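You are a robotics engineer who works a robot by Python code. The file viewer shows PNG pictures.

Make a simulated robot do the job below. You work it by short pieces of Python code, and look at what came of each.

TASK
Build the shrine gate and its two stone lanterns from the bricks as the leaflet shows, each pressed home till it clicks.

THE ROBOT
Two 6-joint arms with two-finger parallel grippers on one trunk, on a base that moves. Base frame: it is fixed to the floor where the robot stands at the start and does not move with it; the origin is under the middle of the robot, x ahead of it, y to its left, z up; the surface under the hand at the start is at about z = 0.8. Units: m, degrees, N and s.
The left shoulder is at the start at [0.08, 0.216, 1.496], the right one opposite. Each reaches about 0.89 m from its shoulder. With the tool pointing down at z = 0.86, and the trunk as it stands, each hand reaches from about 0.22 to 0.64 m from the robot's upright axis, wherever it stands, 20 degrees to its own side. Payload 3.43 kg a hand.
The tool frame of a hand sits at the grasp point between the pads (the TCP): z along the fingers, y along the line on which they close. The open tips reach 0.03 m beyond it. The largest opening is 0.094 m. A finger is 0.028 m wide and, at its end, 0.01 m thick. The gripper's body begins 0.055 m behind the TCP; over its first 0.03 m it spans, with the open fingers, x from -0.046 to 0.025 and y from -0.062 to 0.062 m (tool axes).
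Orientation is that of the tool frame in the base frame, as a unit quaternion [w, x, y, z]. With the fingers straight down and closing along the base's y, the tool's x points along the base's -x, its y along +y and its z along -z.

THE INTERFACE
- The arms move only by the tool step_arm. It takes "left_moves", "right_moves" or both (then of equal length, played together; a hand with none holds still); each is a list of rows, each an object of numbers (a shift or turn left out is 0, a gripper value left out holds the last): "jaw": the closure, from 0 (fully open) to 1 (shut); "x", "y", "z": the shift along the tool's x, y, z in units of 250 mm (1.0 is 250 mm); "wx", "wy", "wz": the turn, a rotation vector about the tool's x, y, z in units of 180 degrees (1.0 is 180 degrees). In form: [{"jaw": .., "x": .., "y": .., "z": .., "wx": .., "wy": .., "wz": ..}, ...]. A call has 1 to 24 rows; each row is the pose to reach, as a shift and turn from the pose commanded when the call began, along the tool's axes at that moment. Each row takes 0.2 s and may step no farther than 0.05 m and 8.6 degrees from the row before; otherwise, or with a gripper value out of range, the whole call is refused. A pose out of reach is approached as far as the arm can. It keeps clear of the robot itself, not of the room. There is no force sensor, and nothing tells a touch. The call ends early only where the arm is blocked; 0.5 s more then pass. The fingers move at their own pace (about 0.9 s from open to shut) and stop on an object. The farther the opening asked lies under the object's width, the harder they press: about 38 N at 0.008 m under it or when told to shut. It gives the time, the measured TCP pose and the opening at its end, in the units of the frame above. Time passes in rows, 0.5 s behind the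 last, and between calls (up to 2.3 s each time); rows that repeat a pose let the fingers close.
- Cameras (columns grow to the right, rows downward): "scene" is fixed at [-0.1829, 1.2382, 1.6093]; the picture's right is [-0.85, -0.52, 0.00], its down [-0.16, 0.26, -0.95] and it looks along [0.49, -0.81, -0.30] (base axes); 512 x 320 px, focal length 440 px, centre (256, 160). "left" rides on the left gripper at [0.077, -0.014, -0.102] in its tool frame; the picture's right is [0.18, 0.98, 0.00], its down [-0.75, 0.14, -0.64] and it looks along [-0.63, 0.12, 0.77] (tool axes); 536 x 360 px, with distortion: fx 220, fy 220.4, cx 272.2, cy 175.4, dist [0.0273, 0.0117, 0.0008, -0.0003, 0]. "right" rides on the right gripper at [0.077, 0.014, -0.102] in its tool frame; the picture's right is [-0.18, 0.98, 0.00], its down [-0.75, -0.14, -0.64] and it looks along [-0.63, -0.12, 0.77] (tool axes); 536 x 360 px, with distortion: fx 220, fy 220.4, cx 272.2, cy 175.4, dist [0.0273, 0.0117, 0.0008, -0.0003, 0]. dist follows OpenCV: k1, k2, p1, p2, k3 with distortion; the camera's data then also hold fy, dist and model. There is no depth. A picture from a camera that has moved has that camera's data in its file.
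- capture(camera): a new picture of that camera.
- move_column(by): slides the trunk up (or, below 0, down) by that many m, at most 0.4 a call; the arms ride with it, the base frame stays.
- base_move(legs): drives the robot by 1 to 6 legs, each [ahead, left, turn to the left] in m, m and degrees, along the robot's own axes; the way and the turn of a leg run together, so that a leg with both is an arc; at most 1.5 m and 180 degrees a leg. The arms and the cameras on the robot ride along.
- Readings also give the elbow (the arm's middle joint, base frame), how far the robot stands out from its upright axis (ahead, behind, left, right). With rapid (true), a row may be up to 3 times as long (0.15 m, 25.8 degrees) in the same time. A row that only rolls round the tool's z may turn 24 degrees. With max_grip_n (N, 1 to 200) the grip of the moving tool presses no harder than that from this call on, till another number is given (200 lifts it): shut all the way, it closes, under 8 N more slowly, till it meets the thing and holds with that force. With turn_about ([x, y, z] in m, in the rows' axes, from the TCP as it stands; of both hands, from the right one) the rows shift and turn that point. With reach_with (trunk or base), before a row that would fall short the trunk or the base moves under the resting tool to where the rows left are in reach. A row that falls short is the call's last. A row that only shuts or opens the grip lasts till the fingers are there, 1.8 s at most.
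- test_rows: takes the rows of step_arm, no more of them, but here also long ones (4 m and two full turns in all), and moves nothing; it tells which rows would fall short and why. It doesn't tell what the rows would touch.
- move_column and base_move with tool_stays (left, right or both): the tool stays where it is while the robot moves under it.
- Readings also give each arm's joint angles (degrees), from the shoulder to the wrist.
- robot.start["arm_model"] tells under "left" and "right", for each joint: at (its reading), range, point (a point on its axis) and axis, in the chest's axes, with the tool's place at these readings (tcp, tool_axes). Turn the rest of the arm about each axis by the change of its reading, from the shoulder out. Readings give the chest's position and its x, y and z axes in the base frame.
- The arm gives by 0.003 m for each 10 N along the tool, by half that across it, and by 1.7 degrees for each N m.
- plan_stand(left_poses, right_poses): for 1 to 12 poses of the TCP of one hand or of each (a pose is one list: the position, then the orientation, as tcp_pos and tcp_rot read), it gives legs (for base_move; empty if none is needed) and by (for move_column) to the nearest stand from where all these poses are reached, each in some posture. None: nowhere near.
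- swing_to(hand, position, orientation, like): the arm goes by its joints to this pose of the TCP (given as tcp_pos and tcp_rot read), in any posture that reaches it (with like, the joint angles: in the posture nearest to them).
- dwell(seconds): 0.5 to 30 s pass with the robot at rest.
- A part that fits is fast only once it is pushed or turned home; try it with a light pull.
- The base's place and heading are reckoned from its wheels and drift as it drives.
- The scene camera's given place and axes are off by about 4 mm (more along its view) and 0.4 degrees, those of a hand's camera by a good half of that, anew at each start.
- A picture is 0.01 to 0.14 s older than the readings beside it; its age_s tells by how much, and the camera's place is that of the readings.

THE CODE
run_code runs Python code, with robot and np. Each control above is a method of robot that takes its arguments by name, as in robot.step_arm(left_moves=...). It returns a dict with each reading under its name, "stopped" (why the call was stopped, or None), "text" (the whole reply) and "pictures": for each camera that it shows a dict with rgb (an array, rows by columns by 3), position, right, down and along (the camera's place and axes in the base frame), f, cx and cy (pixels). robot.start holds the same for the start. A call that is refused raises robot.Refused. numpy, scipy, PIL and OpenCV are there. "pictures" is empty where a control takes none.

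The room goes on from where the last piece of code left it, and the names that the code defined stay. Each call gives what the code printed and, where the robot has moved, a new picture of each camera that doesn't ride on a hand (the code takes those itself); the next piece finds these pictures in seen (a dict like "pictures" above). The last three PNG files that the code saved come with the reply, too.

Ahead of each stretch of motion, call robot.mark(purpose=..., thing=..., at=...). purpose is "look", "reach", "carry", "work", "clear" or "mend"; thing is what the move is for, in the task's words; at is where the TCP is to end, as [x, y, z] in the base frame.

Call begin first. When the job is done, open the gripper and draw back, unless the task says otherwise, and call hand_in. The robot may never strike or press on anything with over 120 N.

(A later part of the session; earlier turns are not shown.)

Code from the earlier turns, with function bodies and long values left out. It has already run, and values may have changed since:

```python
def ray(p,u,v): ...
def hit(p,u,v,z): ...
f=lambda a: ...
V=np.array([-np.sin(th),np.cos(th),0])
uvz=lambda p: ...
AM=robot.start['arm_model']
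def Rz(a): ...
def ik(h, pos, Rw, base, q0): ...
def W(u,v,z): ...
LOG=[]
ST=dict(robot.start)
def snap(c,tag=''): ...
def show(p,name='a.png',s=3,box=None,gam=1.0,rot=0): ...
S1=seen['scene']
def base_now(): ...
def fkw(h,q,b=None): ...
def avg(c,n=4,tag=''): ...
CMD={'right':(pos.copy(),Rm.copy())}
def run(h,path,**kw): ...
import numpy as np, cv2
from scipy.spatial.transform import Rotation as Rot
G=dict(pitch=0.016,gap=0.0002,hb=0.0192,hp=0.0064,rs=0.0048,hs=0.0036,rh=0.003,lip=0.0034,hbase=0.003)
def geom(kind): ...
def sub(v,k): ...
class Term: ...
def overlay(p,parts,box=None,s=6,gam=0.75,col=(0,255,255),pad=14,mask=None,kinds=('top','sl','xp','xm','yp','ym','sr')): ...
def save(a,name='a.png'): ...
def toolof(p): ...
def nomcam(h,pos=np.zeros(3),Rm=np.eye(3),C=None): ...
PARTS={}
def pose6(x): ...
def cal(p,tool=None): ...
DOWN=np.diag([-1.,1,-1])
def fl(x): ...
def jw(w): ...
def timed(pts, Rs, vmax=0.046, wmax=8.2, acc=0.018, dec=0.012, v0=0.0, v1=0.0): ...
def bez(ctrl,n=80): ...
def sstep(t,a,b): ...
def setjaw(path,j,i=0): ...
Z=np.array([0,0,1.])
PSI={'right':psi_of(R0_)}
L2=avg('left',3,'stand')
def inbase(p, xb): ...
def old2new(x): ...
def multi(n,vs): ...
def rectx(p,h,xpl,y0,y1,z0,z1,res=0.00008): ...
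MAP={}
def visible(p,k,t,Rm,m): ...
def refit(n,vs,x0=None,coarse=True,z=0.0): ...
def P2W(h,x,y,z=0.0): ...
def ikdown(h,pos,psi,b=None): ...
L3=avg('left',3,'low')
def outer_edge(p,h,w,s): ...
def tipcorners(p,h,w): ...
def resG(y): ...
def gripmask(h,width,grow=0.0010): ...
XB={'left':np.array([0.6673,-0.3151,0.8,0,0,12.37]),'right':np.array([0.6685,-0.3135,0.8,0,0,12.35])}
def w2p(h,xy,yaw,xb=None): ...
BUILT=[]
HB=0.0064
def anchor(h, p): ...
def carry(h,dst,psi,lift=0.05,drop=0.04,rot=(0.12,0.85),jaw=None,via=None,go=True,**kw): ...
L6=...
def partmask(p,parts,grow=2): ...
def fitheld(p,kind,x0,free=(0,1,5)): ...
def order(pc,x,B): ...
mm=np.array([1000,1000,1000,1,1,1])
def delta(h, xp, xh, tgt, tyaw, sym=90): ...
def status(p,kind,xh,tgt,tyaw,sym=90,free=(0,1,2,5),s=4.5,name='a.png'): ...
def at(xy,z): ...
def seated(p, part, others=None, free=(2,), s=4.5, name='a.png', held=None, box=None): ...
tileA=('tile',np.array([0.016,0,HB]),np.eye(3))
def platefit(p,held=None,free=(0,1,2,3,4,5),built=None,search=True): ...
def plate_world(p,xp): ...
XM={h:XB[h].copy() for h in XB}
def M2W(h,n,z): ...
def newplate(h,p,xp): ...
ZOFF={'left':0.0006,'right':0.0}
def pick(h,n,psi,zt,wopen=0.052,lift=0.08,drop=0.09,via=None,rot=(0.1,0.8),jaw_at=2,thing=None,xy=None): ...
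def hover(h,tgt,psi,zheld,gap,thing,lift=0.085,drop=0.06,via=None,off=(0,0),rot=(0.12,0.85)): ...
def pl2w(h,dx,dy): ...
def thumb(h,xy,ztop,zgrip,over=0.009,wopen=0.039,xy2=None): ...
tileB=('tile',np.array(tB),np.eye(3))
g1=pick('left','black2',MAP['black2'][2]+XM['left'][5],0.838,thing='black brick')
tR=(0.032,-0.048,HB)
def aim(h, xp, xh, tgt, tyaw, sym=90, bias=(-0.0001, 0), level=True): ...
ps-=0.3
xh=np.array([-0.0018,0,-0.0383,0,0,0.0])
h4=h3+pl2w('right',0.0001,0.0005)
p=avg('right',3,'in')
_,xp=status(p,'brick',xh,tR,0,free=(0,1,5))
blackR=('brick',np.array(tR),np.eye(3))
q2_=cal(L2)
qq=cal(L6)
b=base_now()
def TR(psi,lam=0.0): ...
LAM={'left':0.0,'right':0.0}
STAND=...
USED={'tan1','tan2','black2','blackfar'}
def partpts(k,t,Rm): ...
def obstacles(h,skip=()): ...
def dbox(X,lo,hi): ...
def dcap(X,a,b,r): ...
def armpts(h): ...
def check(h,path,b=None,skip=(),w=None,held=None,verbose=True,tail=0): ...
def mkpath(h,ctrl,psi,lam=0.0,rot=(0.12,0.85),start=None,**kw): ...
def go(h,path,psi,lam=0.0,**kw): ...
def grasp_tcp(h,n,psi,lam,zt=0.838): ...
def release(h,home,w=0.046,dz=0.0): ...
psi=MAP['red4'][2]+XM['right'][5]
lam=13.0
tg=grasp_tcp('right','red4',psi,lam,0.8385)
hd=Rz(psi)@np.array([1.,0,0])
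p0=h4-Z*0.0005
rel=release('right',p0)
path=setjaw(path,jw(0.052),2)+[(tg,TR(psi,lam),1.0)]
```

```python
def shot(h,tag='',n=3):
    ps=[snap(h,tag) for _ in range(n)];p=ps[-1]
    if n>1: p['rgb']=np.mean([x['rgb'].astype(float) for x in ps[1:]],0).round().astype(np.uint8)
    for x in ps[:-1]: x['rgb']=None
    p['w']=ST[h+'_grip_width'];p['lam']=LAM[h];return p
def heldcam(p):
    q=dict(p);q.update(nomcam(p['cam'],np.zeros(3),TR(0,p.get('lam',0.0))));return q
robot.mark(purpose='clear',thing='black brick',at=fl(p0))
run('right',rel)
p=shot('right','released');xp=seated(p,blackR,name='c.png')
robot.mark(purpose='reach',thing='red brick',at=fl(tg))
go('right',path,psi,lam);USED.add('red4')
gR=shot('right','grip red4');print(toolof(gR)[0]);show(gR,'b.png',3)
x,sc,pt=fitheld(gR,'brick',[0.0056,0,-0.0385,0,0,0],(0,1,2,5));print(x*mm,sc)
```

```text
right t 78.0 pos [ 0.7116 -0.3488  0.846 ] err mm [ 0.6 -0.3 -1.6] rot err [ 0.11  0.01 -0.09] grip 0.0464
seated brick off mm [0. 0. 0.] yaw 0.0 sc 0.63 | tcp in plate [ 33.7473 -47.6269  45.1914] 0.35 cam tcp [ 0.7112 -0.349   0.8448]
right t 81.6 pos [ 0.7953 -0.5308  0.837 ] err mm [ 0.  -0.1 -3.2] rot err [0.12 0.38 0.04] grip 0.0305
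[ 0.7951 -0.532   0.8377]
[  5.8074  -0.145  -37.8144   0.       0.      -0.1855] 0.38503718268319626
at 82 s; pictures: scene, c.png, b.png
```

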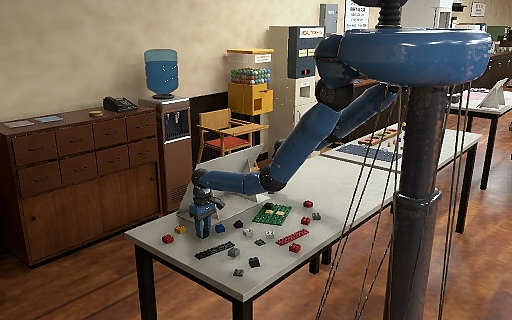

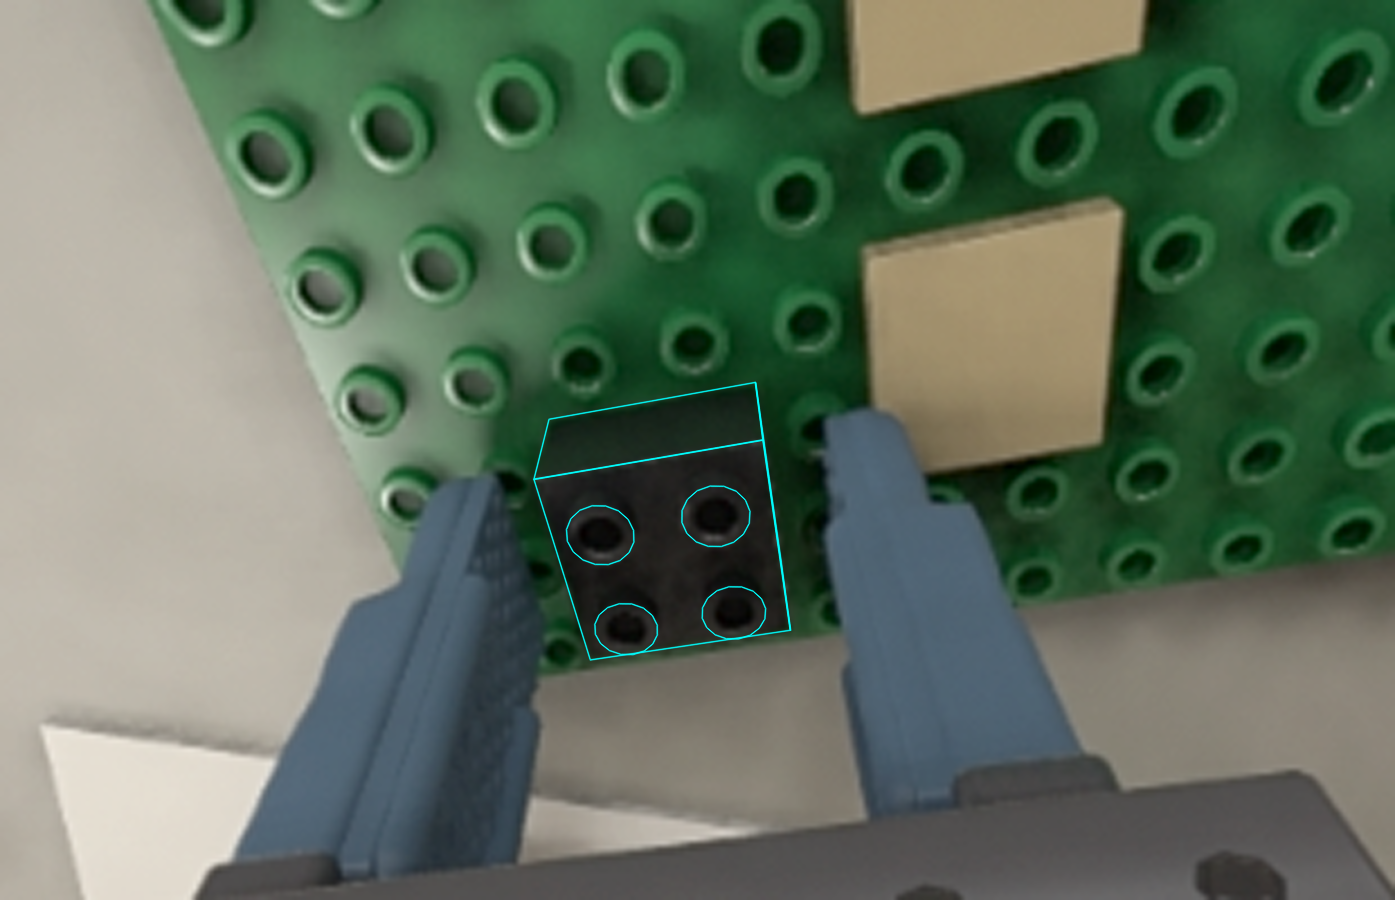

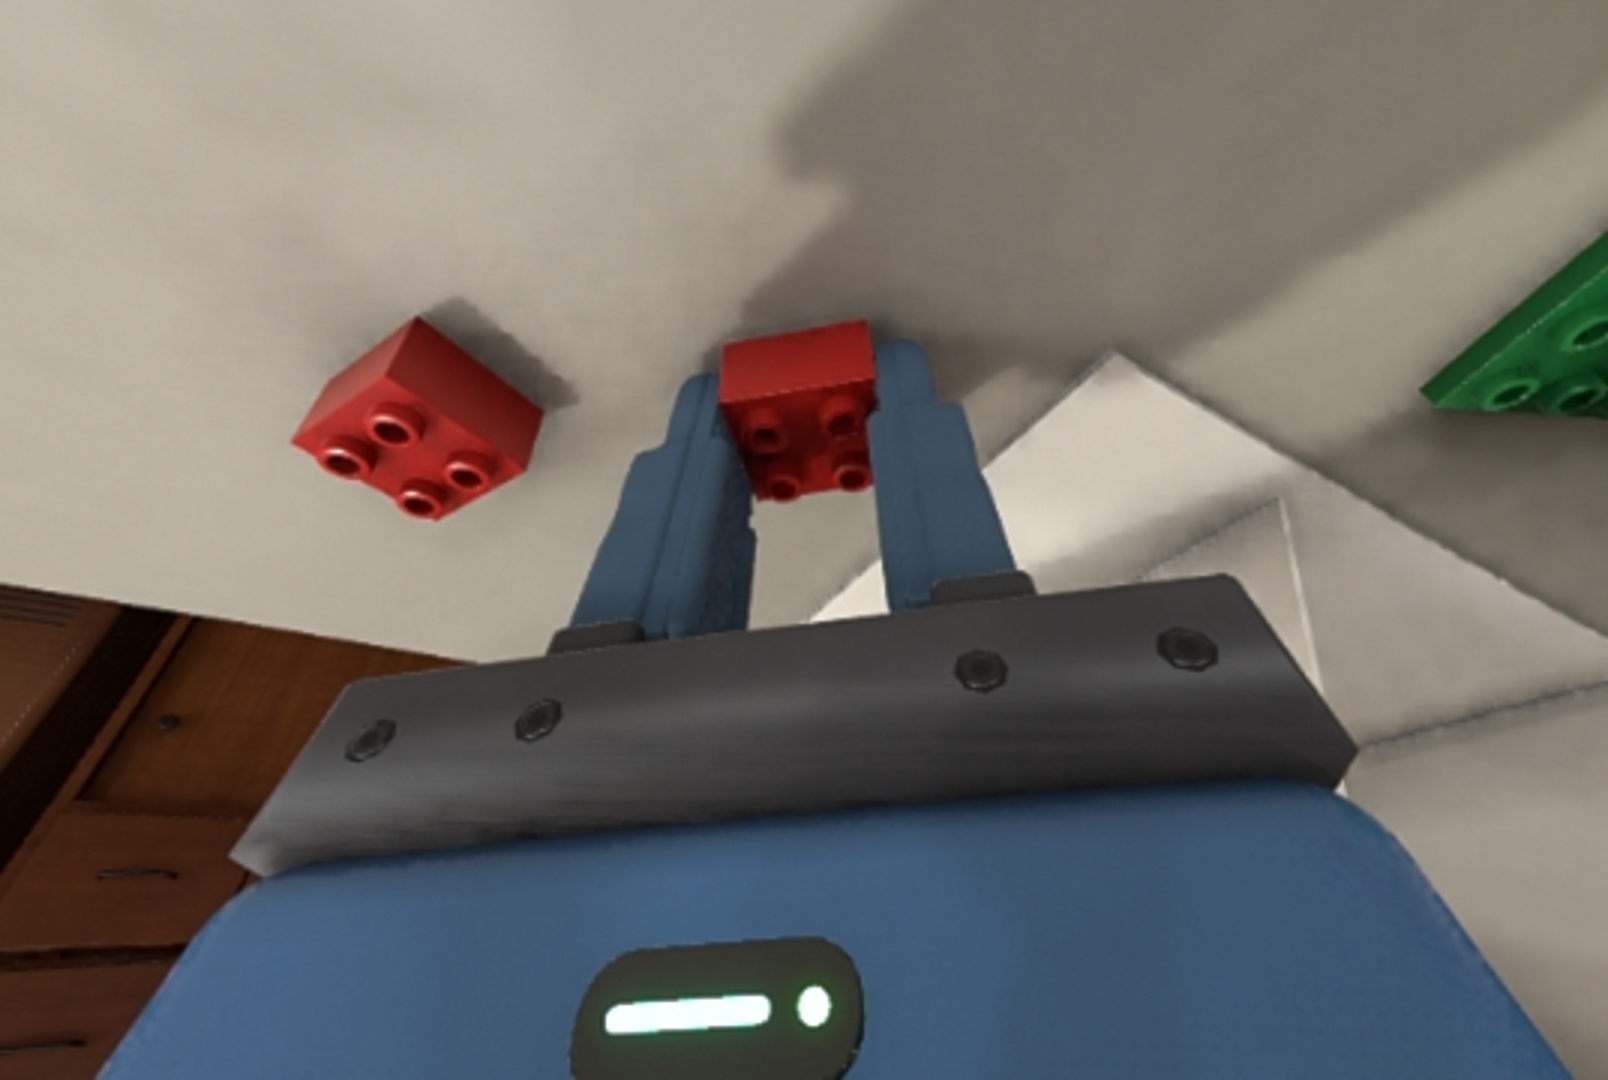

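```python
def carrypath(h,dst,psi,lam=0.0,ztop=None,via=None,rot=(0.12,0.85),dec=0.008):
    p0=CMD[h][0];zt=ztop or max(p0[2]+0.085,dst[2]+0.06)
    ctrl=[p0,np.r_[p0[:2],zt],np.r_[p0[:2]*0.9+dst[:2]*0.1,zt]]+([np.array(v) for v in via] if via else [])+[np.r_[dst[:2],zt],dst]
    return mkpath(h,ctrl,psi,lam,rot,dec=dec)
def hoverpose(h,tgt,psi,xh,gap=0.004):
    dst=P2W(h,tgt[0],tgt[1],tgt[2]+G['hs']+gap+ZOFF[h])-Rz(psi)@np.array(xh[:3]);return dst
assert 0.027<ST['right_grip_width']<0.034
g1['w']=0.0305
xhL,sc,pt=fitheld(g1,'brick',[0,0,-0.039,0,0,0],(0,1,2,5));print(xhL*mm,sc)
xhL,sc,pt=fitheld(g1,'brick',[0,0,-0.039,0,0,0]);print(xhL*mm,sc)
tL=(0.032,0.048,HB);psi=XB['left'][5]
dst=hoverpose('left',tL,psi,xhL);path=carrypath('left',dst,psi)
assert check('left',path,skip=('black2',),held=(0.016,0.039),tail=2)
robot.mark(purpose='carry',thing='black brick',at=fl(dst-Z*0.0085))
go('left',path,psi)
p=shot('left','hover');xh,xp=status(p,'brick',xhL,tL,0,free=(0,1,5));print(plate_world(p,xp));print(fitheld(p,'brick',xhL,(0,1,2,5))[0]*mm)
```

```text
[  1.6399  -0.1614 -39.6851   0.       0.      -0.1467] 0.47659603638876324
[  1.2705  -0.2175 -39.       0.       0.      -0.4216] 0.49267340352085687
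rows 12 q4 min 61.0 q6 max 102.5 q7 48.0 | near: [(('held', 'built'), 32, 9), (('finger', 'blue'), 33, 0), (('finger', 'built'), 33, 9), (('held', 'blue'), 41, 0), (('held', 'slope2'), 44, 6)]
left t 84.5 pos [ 0.6873 -0.2579  0.8541] err mm [ 1.1 -1.  -0.3] rot err [ 0.24 -0.09 -0.41] grip 0.0305
held [  1.2705  -0.2175 -39.       0.       0.      -0.4216] 0.63 | plate [-30.9022 -47.1592 -54.1267  -0.258    0.058    0.3382] 0.47
part rel. to place mm [ 0.4334 -1.3175  8.9705] yaw -0.76 | tcp over plate bottom 54.37 cam tcp [ 0.6857 -0.2572  0.8549]
[ 0.666  -0.3101  0.8007  0.      0.     13.144 ]
[  1.7475  -0.1839 -39.6355   0.       0.      -0.4882]
at 84 s; pictures: scene, a.png
```

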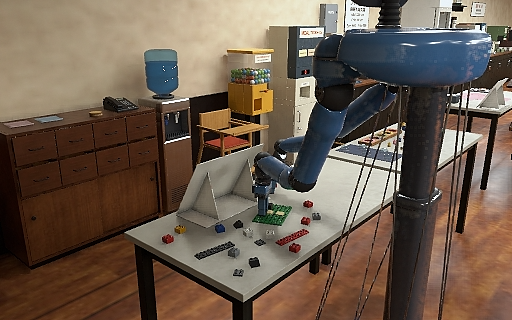

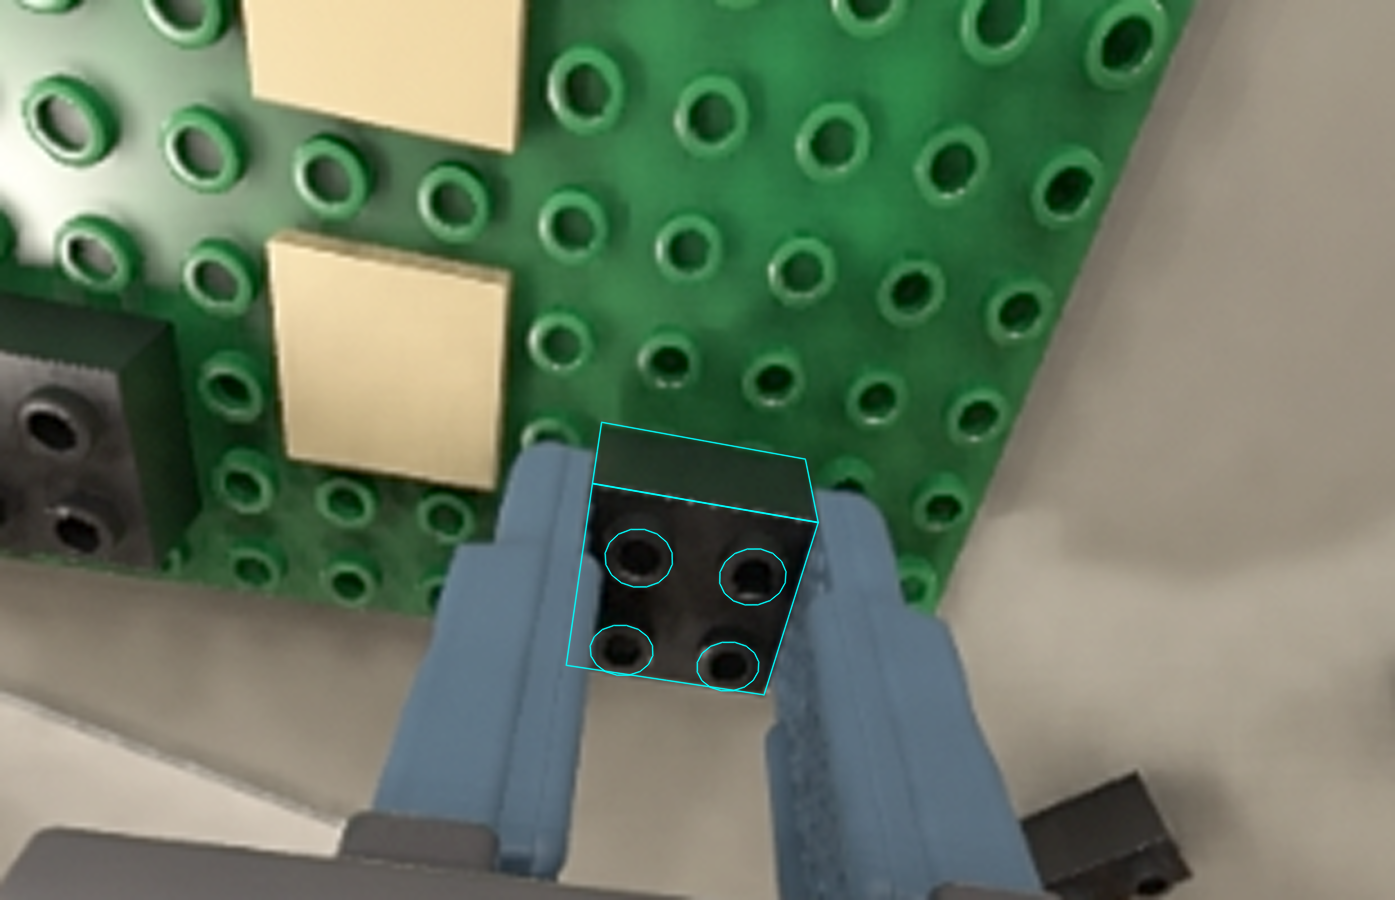

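```python
def aim(h,xp,xh,tgt,tyaw,sym=90,bias=(-0.0001,0),gain=1.0,level=0.5):
    t,Rm=pose6(xp);T=t+Rm@np.array(tgt);dy=((xp[5]+tyaw-xh[5]+sym/2)%sym-sym/2)*gain
    tilt=np.array(xp[3:5]);Rt=np.eye(3)
    if np.linalg.norm(tilt)>level: Rt=Rot.from_rotvec(np.radians([*(tilt*0.7),0])).as_matrix()
    d=T-Rt@Rz(dy)@(np.array(xh[:3])+[bias[0],bias[1],0]);d=Rm.T@d;d[:2]*=gain;d=Rz(xp[5])@d
    CMD[h]=(CMD[h][0],Rz(PSI[h])@Rt.T@TR(0,LAM[h]))
    d=Rz(PSI[h])@d
    print('  shift mm',d*1000,'turn',round(dy,2),'tilt',tilt.round(2))
    return CMD[h][0]+d,PSI[h]+dy
def rel_of(xp,xh,tgt,tyaw,sym=90):
    t,Rm=pose6(xp);return (Rm.T@(xh[:3]-t)-np.array(tgt))*1000,(xh[5]-xp[5]-tyaw+sym/2)%sym-sym/2
def look(h,kind,xh,tgt,tyaw,sym=90,tag=''):
    p=shot(h,tag);xp,sc,pp,pc,m=platefit(p,(kind,*pose6(xh)));r,y=rel_of(xp,xh,tgt,tyaw,sym)
    print(tag,'rel mm',r.round(2),'yaw',round(y,2),'tilt',xp[3:5].round(2),'fit',round(sc,2),'plate',plate_world(p,xp)[[0,1,2,5]])
    return p,xp,r,pp,pc
def lower(h,kind,xh,xp,tgt,tyaw,thing,sym=90,clear=0.0011):
    home,ps=aim(h,xp,xh,tgt,tyaw,sym);z0=(CMD[h][0]-home)[2];z1=G['hs']+clear
    robot.mark(purpose='carry',thing=thing,at=fl(home))
    zs=[z1] if z0-z1<0.002 else np.linspace(z0,z1,2+int((z0-z1)/0.008)+1)[1:]
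    go(h,[(home+Z*z,TR(ps,LAM[h]),None) for z in zs],ps,LAM[h])
    return look(h,kind,xh,tgt,tyaw,sym,'near')
def press(h,kind,xh,xp,tgt,tyaw,thing,sym=90,over=0.011,gain=0.8):
    home,ps=aim(h,xp,xh,tgt,tyaw,sym,gain=gain,level=9)
    robot.mark(purpose='work',thing=thing,at=fl(home))
    go(h,[(home+Z*z,TR(ps,LAM[h]),None) for z in(0.0046,0.0015,-over*0.4,-over)],ps,LAM[h])
    p,xp,r,pp,pc=look(h,kind,xh,tgt,tyaw,sym,'pressed')
    save(overlay(pc,pp[1:]+[(kind,*pose6(xh))],box=(100,10,450,220),s=4))
    return home,p,xp,r
xh=np.array([0.00127,-0.0002,-0.039,0,0,0.0])
p,xp,r,pp,pc=lower('left','brick',xh,xp,tL,0,'black brick')
if np.linalg.norm(r[:2])<1.3: home,p,xp,r=press('left','brick',xh,xp,tL,0,'black brick')
```

```text
shift mm [-0.6264  1.179  -8.9705] turn 0.34 tilt [-0.26  0.06]
left t 85.3 pos [ 0.6858 -0.2563  0.8506] err mm [ 0.3 -0.6 -0.3] rot err [ 0.23  0.03 -0.28] grip 0.0305
near rel mm [0.26 0.54 6.08] yaw 0.19 tilt [-0.3   0.19] fit 0.47 plate [ 0.6662 -0.3112  0.8003 13.0794]
  shift mm [-0.0293 -0.4443 -6.0776] turn -0.15 tilt [-0.3   0.19]
left t 86.4 pos [ 0.687  -0.2566  0.8446] err mm [ 1.5 -0.5 10.7] rot err [ 0.23  0.03 -0.12] grip 0.0305
pressed rel mm [ 0.54  0.06 -0.47] yaw 0.15 tilt [-0.3   0.29] fit 0.47 plate [ 0.6672 -0.3096  0.8004 13.0683]
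at 86 s; pictures: scene, a.png
```

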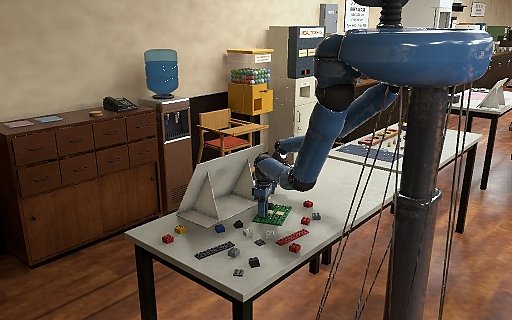

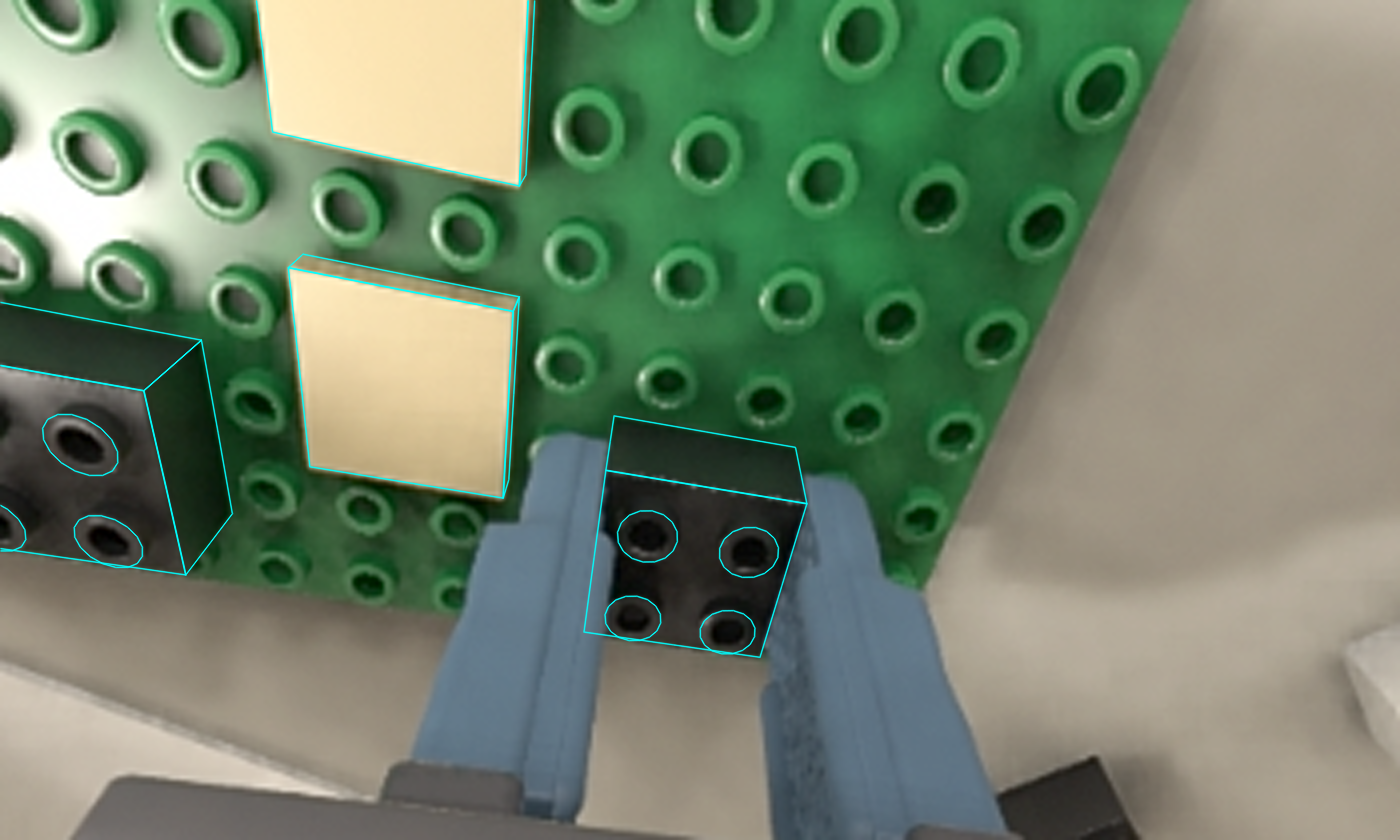

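```python
def letgo(h,home,part,thing,dz=0.0,w=0.046,name='c.png'):
    p0=home+Z*dz
    robot.mark(purpose='clear',thing=thing,at=fl(p0))
    run(h,release(h,p0,w))
    p=shot(h,'released');xp=seated(p,part,name=name);BUILT.append(part);setplate(h,p,xp);return p
def setplate(h,p,xp):
    x=plate_world(p,xp);x[2]=0.8;d=x-XB[h];g=0.4 if np.linalg.norm(d[:2])<0.002 else 1.0
    d[:2]*=g;d[5]*=0.7
    for k in XB: XB[k]=XB[k]+d
    print('plate',XB[h][[0,1,5]])
def fetch(h,n,psi,thing,lam=0.0,zt=0.838,ztop=None,via=None,wopen=0.052,rot=(0.12,0.85),dry=False):
    tg=grasp_tcp(h,n,psi,lam,zt)
    path=carrypath(h,tg,psi,lam,ztop=ztop or max(CMD[h][0][2]+0.07,0.93),via=via,rot=rot)
    path=setjaw(path,jw(wopen),2)+[(tg,TR(psi,lam),1.0)]
    ok=check(h,path,skip=(n,))
    if dry: return path
    assert ok
    robot.mark(purpose='reach',thing=thing,at=fl(tg))
    go(h,path,psi,lam);USED.add(n)
    p=shot(h,'grip '+n);k=PARTS[n]['kind'];zr=(toolof(p)[0][2]+ST[h+'_tcp_pos'][2])/2-0.8
    assert 0.027<ST[h+'_grip_width']<0.034
    yw=(MAP[n][2]+XM[h][5]-psi+45)//90*90
    x,sc,pt=fitheld(p,k,[0.025*np.sin(np.radians(lam)),0,-zr,0,0,yw],(0,1,2,5));print('held free',x*mm,round(sc,2),'z by readings',round(zr*1000,2))
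    x,sc,pt=fitheld(p,k,[x[0],x[1],(x[2]-zr)/2+0.0002,0,0,yw]);print('held',x*mm)
    save(overlay(heldcam(p),[pt],s=5,pad=25),'b.png')
    return x,p
def bring(h,kind,xh,tgt,tyaw,psi,thing,ztop=None,via=None,gap=0.004,sym=90,rot=(0.12,0.85),dry=False):
    lam=LAM[h];dst=hoverpose(h,tgt,psi,xh,gap);path=carrypath(h,dst,psi,lam,ztop=ztop,via=via,rot=rot)
    ok=check(h,path,held=(0.08 if kind=='beam' else 0.016,-xh[2]),tail=2)
    if dry: return path
    assert ok
    robot.mark(purpose='carry',thing=thing,at=fl(dst-Z*(gap+G['hs'])))
    go(h,path,psi,lam)
    p,xp,r,pp,pc=look(h,kind,xh,tgt,tyaw,sym,'hover')
    x,sc,pt=fitheld(p,kind,xh);print('held now',x*mm,round(sc,2))
    save(overlay(pc,pp[1:]+[(kind,*pose6(xh))],box=(100,10,450,220),s=4))
    return p,xp,r
blackL=('brick',np.array(tL),np.eye(3))
letgo('left',home,blackL,'black brick',dz=-0.0005)
xhL,gL=fetch('left','red1',MAP['red1'][2]+XM['left'][5],'red brick')
xhR,sc,_=fitheld(gR,'brick',[0.0056,0,-0.0375,0,0,0]);print(xhR*mm)
ZOFF['right']=0.0022
t4R=(0.032,-0.048,HB+0.0192);hd=Rz(PSI['right'])@np.array([1.,0,0]);p0=CMD['right'][0]
path=bring('right','brick',xhR,t4R,0,XB['right'][5],'red brick',ztop=0.92,via=[W(0.77,-0.42,0.93)],dry=True)
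```

```text
left t 87.5 pos [ 0.6858 -0.2571  0.8444] err mm [ 0.3 -1.   0. ] rot err [ 0.23  0.03 -0.12] grip 0.0462
seated brick off mm [0. 0. 0.] yaw 0.0 sc 0.62 | tcp in plate [30.6001 48.3287 44.483 ] 0.49 cam tcp [ 0.6859 -0.2584  0.8445]
plate [ 0.6671 -0.3115 13.0924]
rows 13 q4 min 73.0 q6 max 110.0 q7 28.0 | near: [(('finger', 'built'), 7, 0), (('finger', 'redbeam'), 35, 12), (('finger', 'white2'), 60, 5), (('finger', 'slope2'), 79, 0), (('finger', 'dg1'), 81, 6)]
left t 91.2 pos [ 0.447  -0.0805  0.8396] err mm [ 1.  -0.9  1. ] rot err [-0.11  0.    0.08] grip 0.0304
held free [  0.7172  -0.2857 -39.8971   0.       0.       0.2464] 0.38 z by readings 40.16
held [  0.6716  -0.2792 -39.8279   0.       0.       0.0484]
[  5.4765  -0.1056 -37.5      0.       0.      -0.2817]
rows 10 q4 min 42.0 q6 max 92.1 q7 -7.0 | near: [(('held', 'built'), 22, 7), (('finger', 'built'), 30, 7), (('finger', 'red5'), 36, 0), (('body', 'stand'), 41, 1), (('held', 'red5'), 46, 0)]
at 91 s; pictures: scene, c.png, b.png
```

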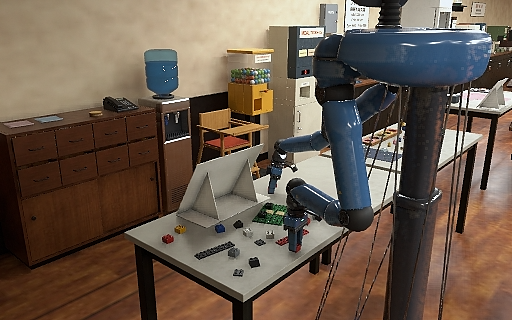

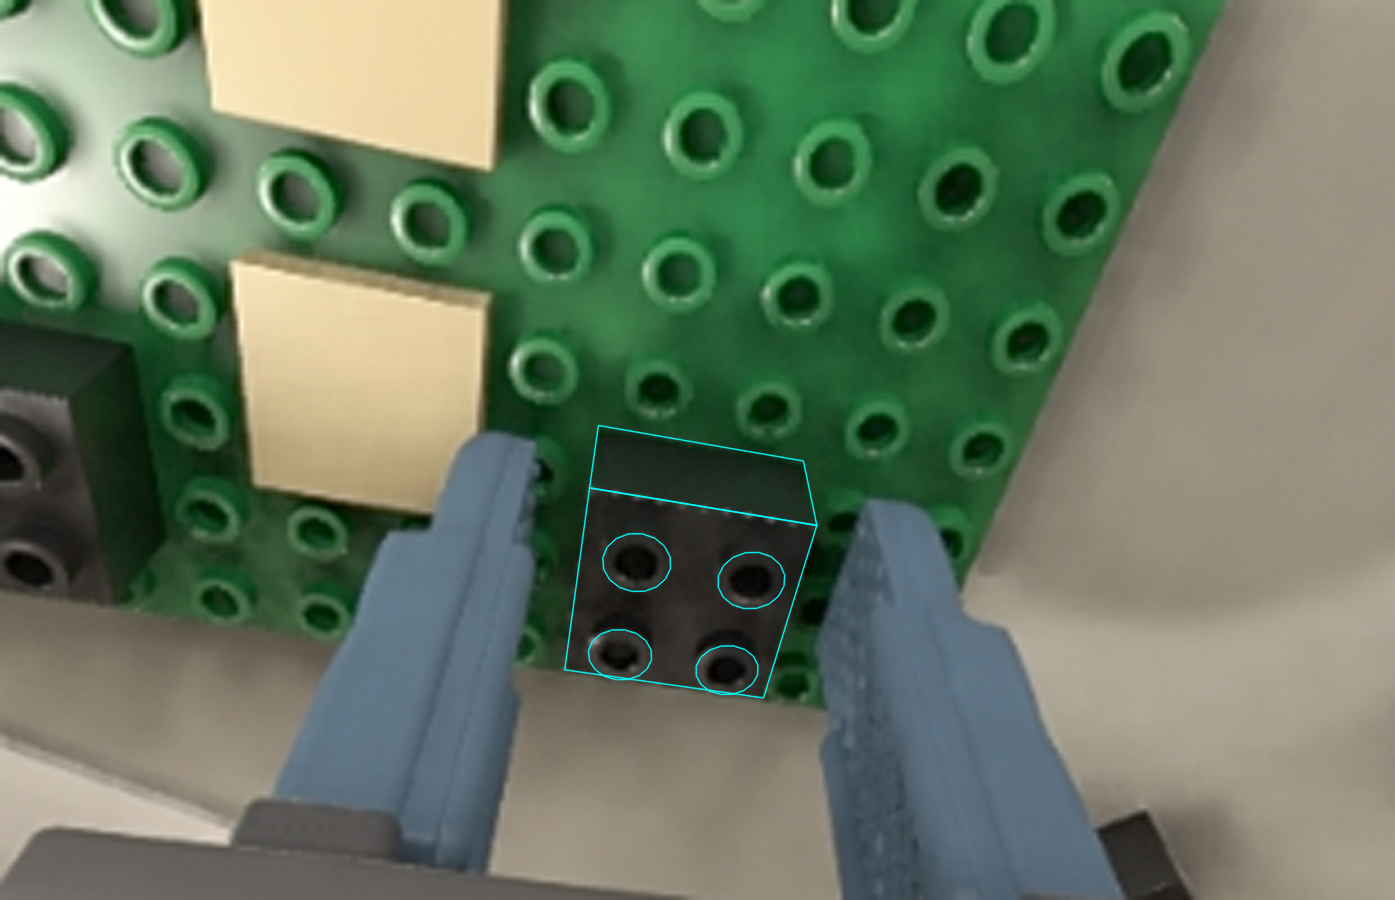

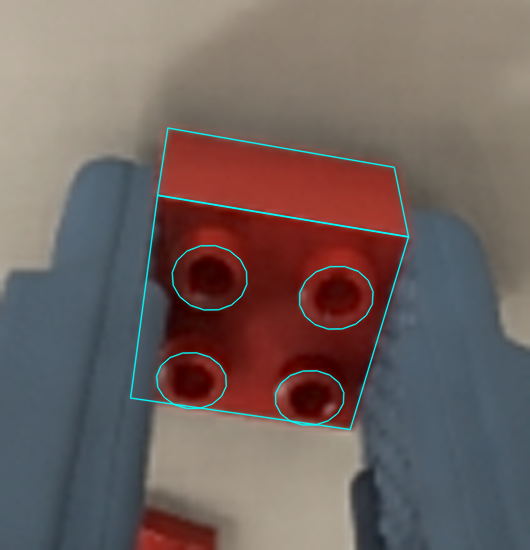

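```python
def seated(p,part,others=None,free=(2,),s=4.5,name='a.png',held=None,box=None):
    h=p['cam'];k,t0,R0=part;oth=[b for b in (BUILT if others is None else others) if b is not part]
    xp,sc,pp,pc,m=platefit(p,held,built=oth+[part]);t,Rm=pose6(xp);q=inbase(pc,xp)
    below=[b for b in oth if b[1][2]<t0[2]-0.001 and np.linalg.norm(b[1][:2]-t0[:2])<(0.085 if k=='beam' or b[0]=='beam' else 0.02)];below=order(pc,xp,below)
    mk=lambda z:below+[(k,t0+Z*z,R0)]
    T=Term(q,mk(0),m,pad=4,only=[len(below)]);zs=np.arange(-0.002,0.0051,0.00025)
    e=np.array([(T.res(q,mk(z))**2).sum() for z in zs])/(T.y**2).sum();i=int(np.clip(np.argmin(e),3,len(zs)-4));c=np.polyfit(zs[i-3:i+4]*1000,e[i-3:i+4],2)
    print('seated',k,'height over home mm',round(-c[1]/2/c[0],2),'fit',round(e.min(),2),'| tcp in plate',((Rm.T@(-t))*1000).round(1),round(sc,2))
    if name: save(overlay(q,[part],box=box or (120,20,430,220),s=s),name)
    return xp
pp_=[x for x in LOG if x['tag']=='released' and x['rgb'] is not None and 'w' in x]
seated(pp_[0],blackR,others=[tileA,tileB],name=None);seated(pp_[1],blackL,name=None);seated(pp_[1],blackR,name=None);seated(pp_[1],tileA,name=None)
p,xp,r=bring('right','brick',xhR,t4R,0,XB['right'][5],'red brick',ztop=0.92,via=[W(0.77,-0.42,0.93)])
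```

```text
seated brick height over home mm 0.11 fit 0.67 | tcp in plate [ 33.7 -47.6  45.3] 0.35
seated brick height over home mm 0.08 fit 0.64 | tcp in plate [30.6 48.3 44.5] 0.48
seated brick height over home mm 0.19 fit 0.55 | tcp in plate [30.6 48.3 44.5] 0.48
seated tile height over home mm 0.36 fit 0.18 | tcp in plate [30.6 48.3 44.5] 0.48
rows 10 q4 min 42.0 q6 max 92.1 q7 -7.0 | near: [(('held', 'built'), 22, 7), (('finger', 'built'), 30, 7), (('finger', 'red5'), 36, 0), (('body', 'stand'), 41, 1), (('held', 'red5'), 46, 0)]
right t 93.7 pos [ 0.7065 -0.351   0.8704] err mm [ 2.4  0.9 -3.3] rot err [ 0.09  0.42 -0.09] grip 0.0305
hover rel mm [ 1.03 -0.44  8.71] yaw -0.47 tilt [-0.19 -0.29] fit 0.37 plate [ 0.6679 -0.3112  0.7995 13.1428]
held now [  5.4725  -0.0909 -37.5      0.       0.      -0.2569] 0.47
at 94 s; pictures: scene, a.png
```

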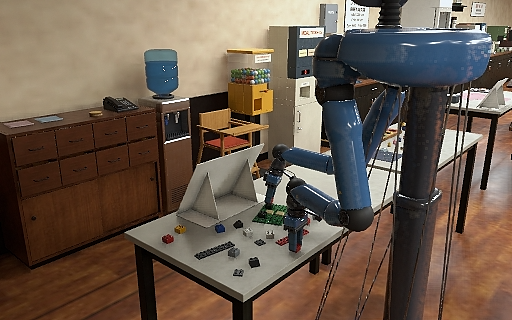

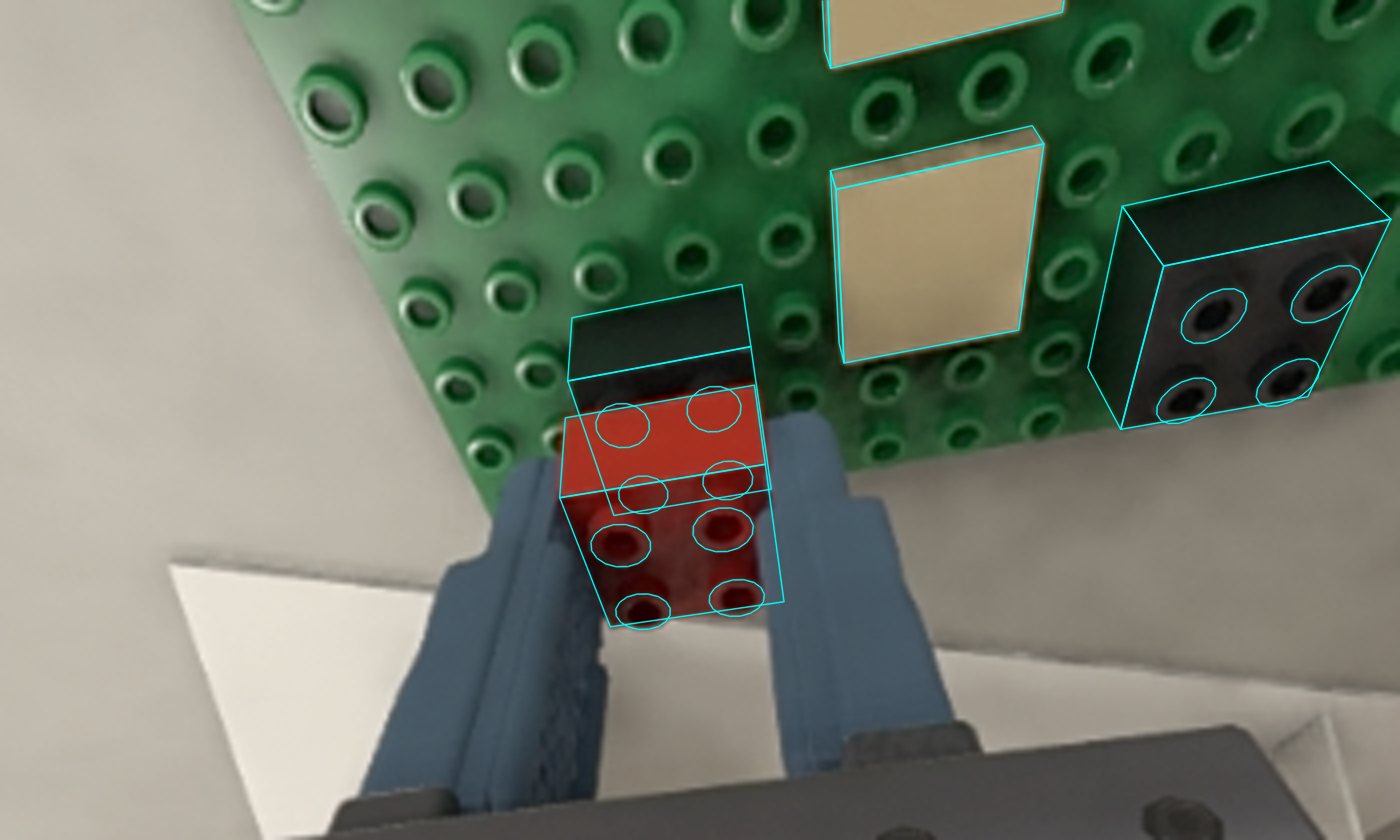

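```python
aim.__defaults__=(90,(-0.0002,0),1.0,0.5)
press.__defaults__=(90,0.011,0.65)
def seat(h,kind,xh,xp,tgt,tyaw,thing,sym=90,over=0.011):
    p,xp,r,pp,pc=lower(h,kind,xh,xp,tgt,tyaw,thing,sym)
    if np.linalg.norm(r[:2]-[0.2,0])>1.2:
        print('NOT PRESSED');return None,p,xp,r
    return press(h,kind,xh,xp,tgt,tyaw,thing,sym,over)
xhR[5]=-0.15
home,p,xp,r=seat('right','brick',xhR,xp,t4R,0,'red brick')
```

```text
shift mm [-0.9025  0.203  -8.7158] turn 0.34 tilt [-0.19 -0.29]
right t 94.2 pos [ 0.7049 -0.3519  0.8698] err mm [ 1.7 -0.2 -0.7] rot err [0.06 0.29 0.04] grip 0.0305
near rel mm [-0.64  0.34  5.92] yaw 0.18 tilt [-0.15 -0.38] fit 0.37 plate [ 0.669  -0.3127  0.7998 13.0635]
  shift mm [ 0.5814 -0.087  -5.9171] turn -0.12 tilt [-0.15 -0.38]
right t 95.3 pos [ 0.7048 -0.3512  0.8662] err mm [ 1.1  0.6 12.6] rot err [ 0.47 -0.24  0.07] grip 0.0305
pressed rel mm [-0.32  0.41  2.85] yaw 0.1 tilt [-0.12  0.08] fit 0.39 plate [ 0.668  -0.3106  0.7996 13.2785]
at 95 s; pictures: scene, a.png
```

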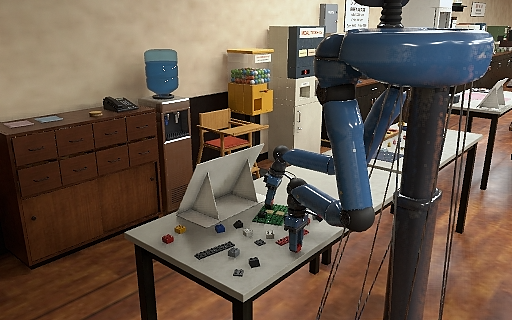

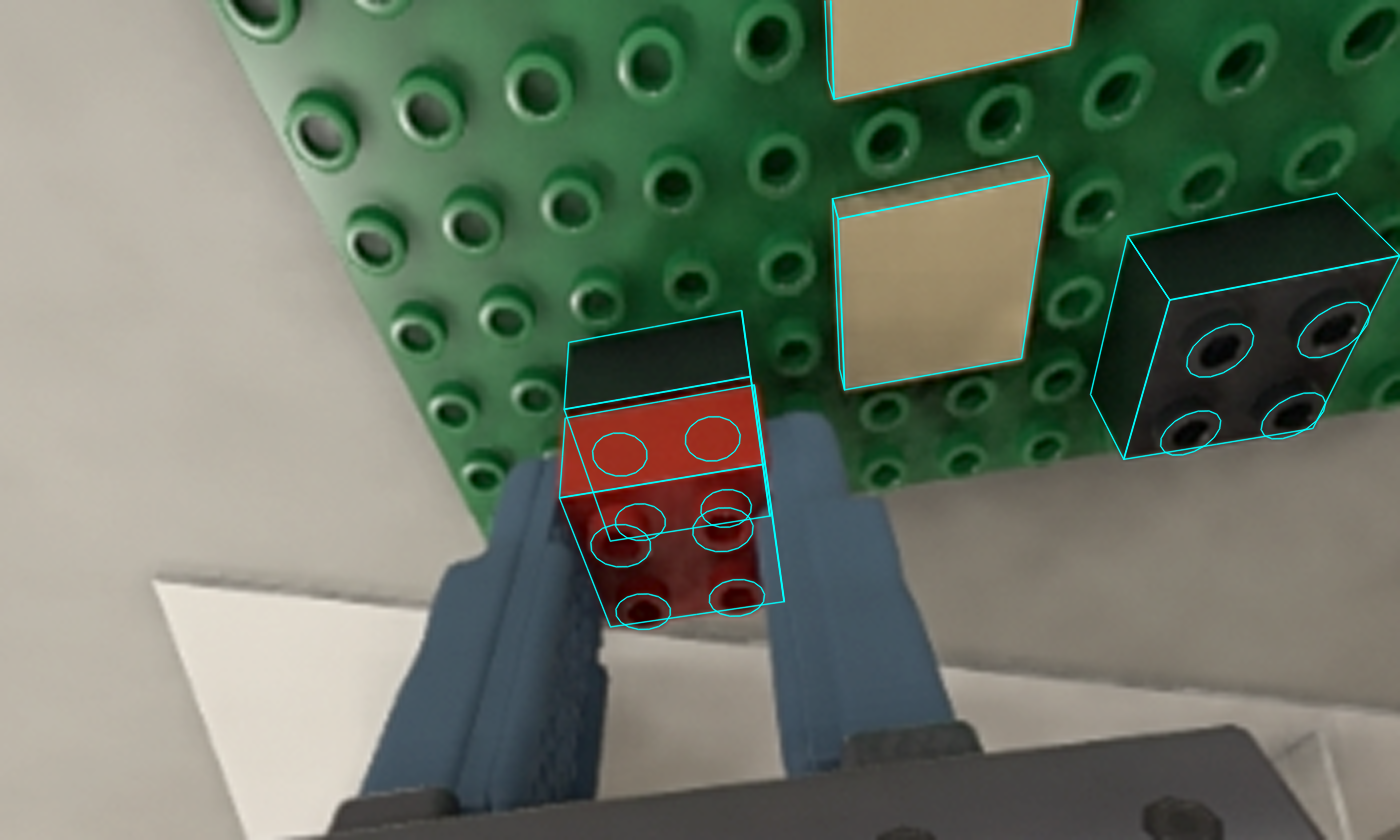

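```python
for fr in((0,1,2,5),(0,1,2,3,4,5)): print(fitheld(p,'brick',xhR,fr)[0]*mm, fitheld(gR,'brick',xhR,fr)[0]*mm)
show(p,'a.png',12,(215,70,330,175),0.55)
```

```text
[  4.7476   0.0287 -36.583    0.       0.       0.1303] [  5.8176  -0.0844 -37.8911   0.       0.      -0.1999]
[  4.6409   0.02   -36.447   -0.0726  -0.1348   0.0855] [  6.113   -0.2552 -38.0425  -0.4145  -0.4727  -0.6272]
at 95 s; pictures: a.png
```

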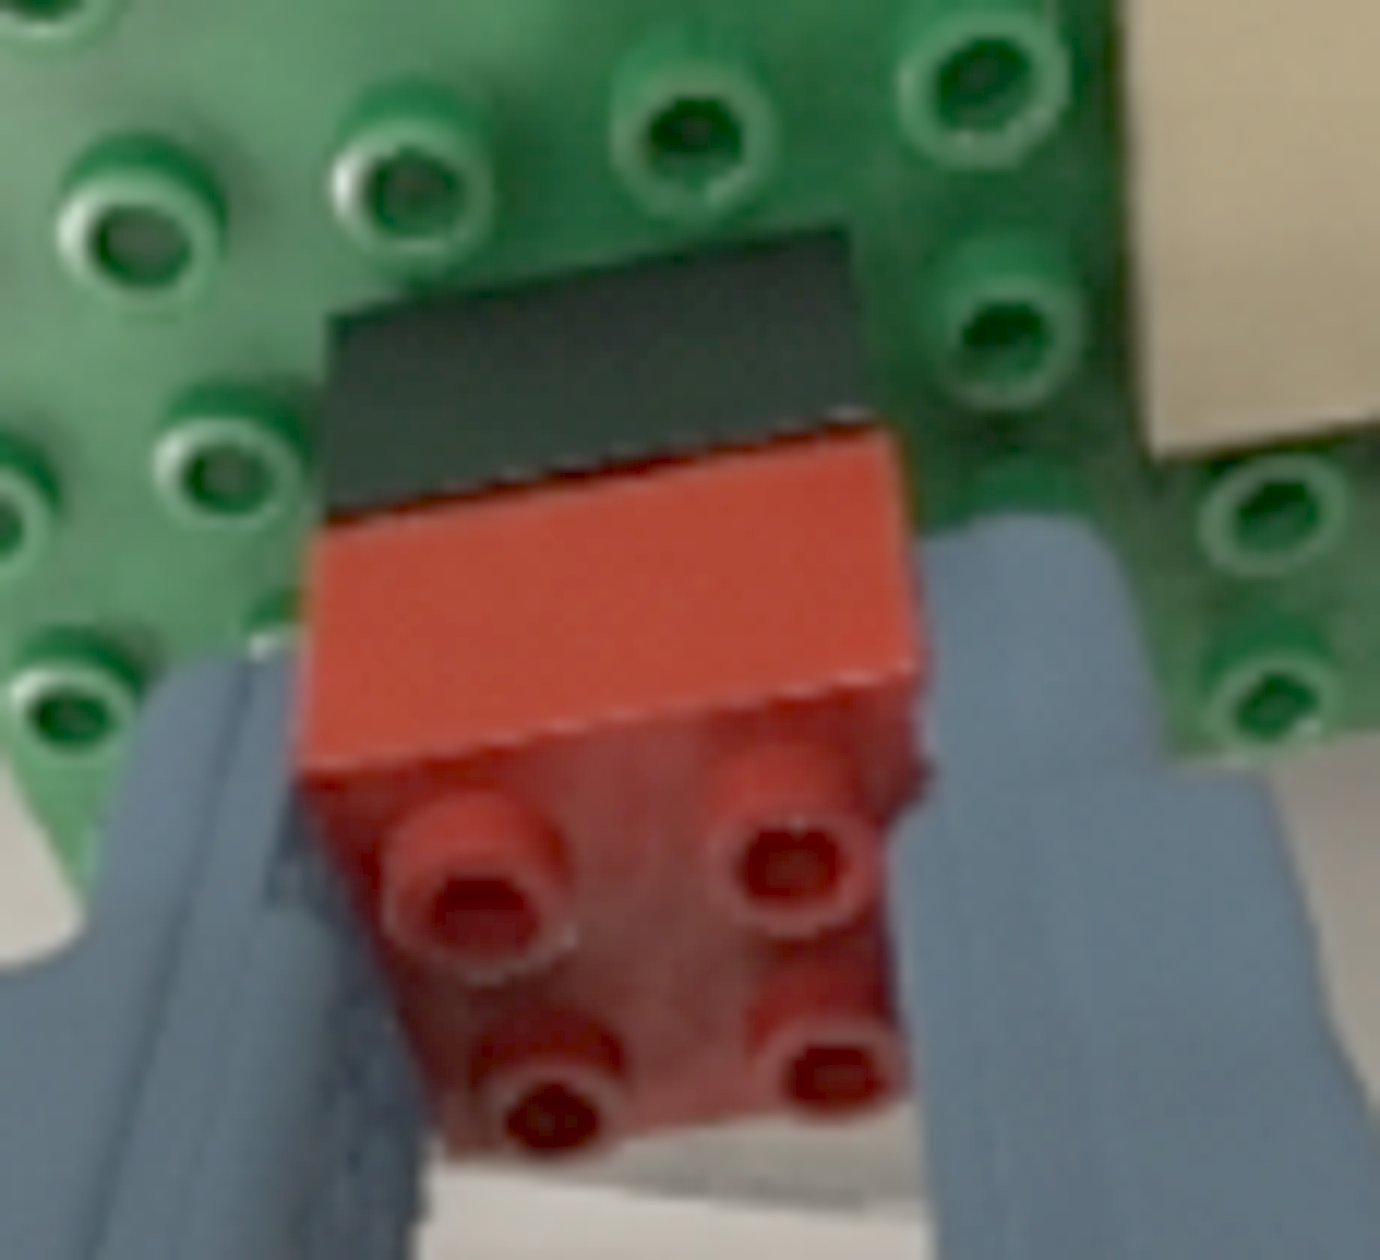

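```python
xhR=np.array([0.0047,0.0,-0.0365,0,0,0.05])
h2=home+pl2w('right',0.0008,-0.0003)-Z*0.001
robot.mark(purpose='mend',thing='red brick',at=fl(h2))
run('right',[(home+Z*0.001,TR(PSI['right'],13),None),(h2+Z*0.0055,TR(PSI['right'],13),None)])
p,xp,r,pp,pc=look('right','brick',xhR,t4R,0,tag='near')
if np.linalg.norm(r[:2]-[0.2,0])<1.0 and r[2]>4.2: home,p,xp,r=press('right','brick',xhR,xp,t4R,0,'red brick')
```

```text
right t 96.2 pos [ 0.7071 -0.3528  0.8682] err mm [ 2.5 -0.9 -0.9] rot err [0.04 0.4  0.16] grip 0.0305
near rel mm [ 0.55 -1.37  5.63] yaw 0.3 tilt [-0.14 -0.15] fit 0.37 plate [ 0.6677 -0.3114  0.7991 13.2382]
at 96 s; pictures: scene
```

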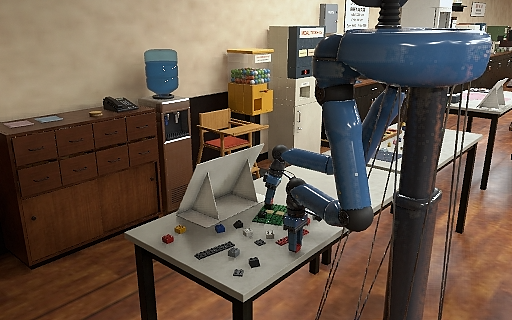

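```python
p,xp,r,pp,pc=look('right','brick',xhR,t4R,0,tag='again')
print(p['age_s'],toolof(p)[0],ST['right_joint angles'],ik('right',*CMD['right'],base_now(),ST['right_joint angles'])[0],ST['chest axes'],ST['chest position'])
print(robot.test_rows(right_moves=[dict(x=0.001)])['text'])
```

```text
again rel mm [ 0.56 -1.37  5.63] yaw 0.31 tilt [-0.14 -0.16] fit 0.37 plate [ 0.6677 -0.3114  0.7991 13.2346]
0.044 [ 0.7061 -0.353   0.867 ] [-15.3, 14.8, 0.0, 81.2, 1.9, -83.4, -7.7] [-15.4227  14.38     0.      81.7659   1.6817 -83.2732  -7.4178] [[0.9861, -0.1661, 0.0002], [0.1661, 0.9861, 0.0], [-0.0002, 0.0, 1.0]] [0.1736, -0.1822, 1.4131]
every row is in reach
at 96 s; pictures: scene
```

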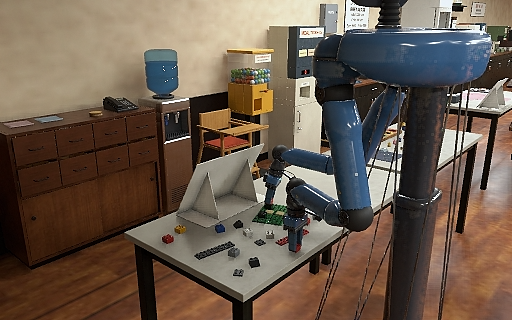

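```python
def nudge(h,dx,dy,dz=0.0,dw=0.0,n=2):
    p0=CMD[h][0];d=pl2w(h,dx/1000,dy/1000)+Z*dz/1000;ps=PSI[h]+dw
    go(h,[(p0+d*(i+1)/n,TR(ps,LAM[h]),None) for i in range(n)],ps,LAM[h])
nudge('right',-0.2,0.9,-0.3)
p,xp,r,pp,pc=look('right','brick',xhR,t4R,0,tag='near');print(ST['right_joint angles'])
```

```text
right t 96.8 pos [ 0.7053 -0.3517  0.8671] err mm [ 1.1 -0.6 -1.7] rot err [0.04 0.4  0.16] grip 0.0305
near rel mm [-0.97  0.14  5.34] yaw 0.28 tilt [-0.19 -0.41] fit 0.37 plate [ 0.6694 -0.3114  0.7996 13.1137]
[-15.4, 14.5, 0.0, 81.6, 1.9, -83.5, -7.5]
at 97 s; pictures: scene
```

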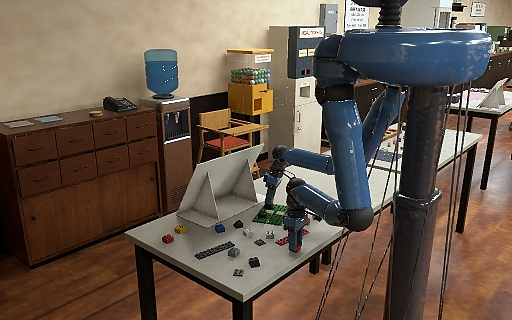

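```python
nudge('right',0,0,-0.3,n=1)
p,xp,r,pp,pc=look('right','brick',xhR,t4R,0,tag='near');print(ST['right_joint angles'])
```

```text
right t 97.1 pos [ 0.7054 -0.3517  0.8669] err mm [ 1.2 -0.6 -1.6] rot err [0.04 0.4  0.16] grip 0.0305
near rel mm [-0.87  0.2   5.28] yaw 0.3 tilt [-0.17 -0.24] fit 0.37 plate [ 0.6694 -0.3114  0.7995 13.1069]
[-15.5, 14.5, 0.0, 81.6, 1.9, -83.5, -7.5]
at 97 s; pictures: scene
```

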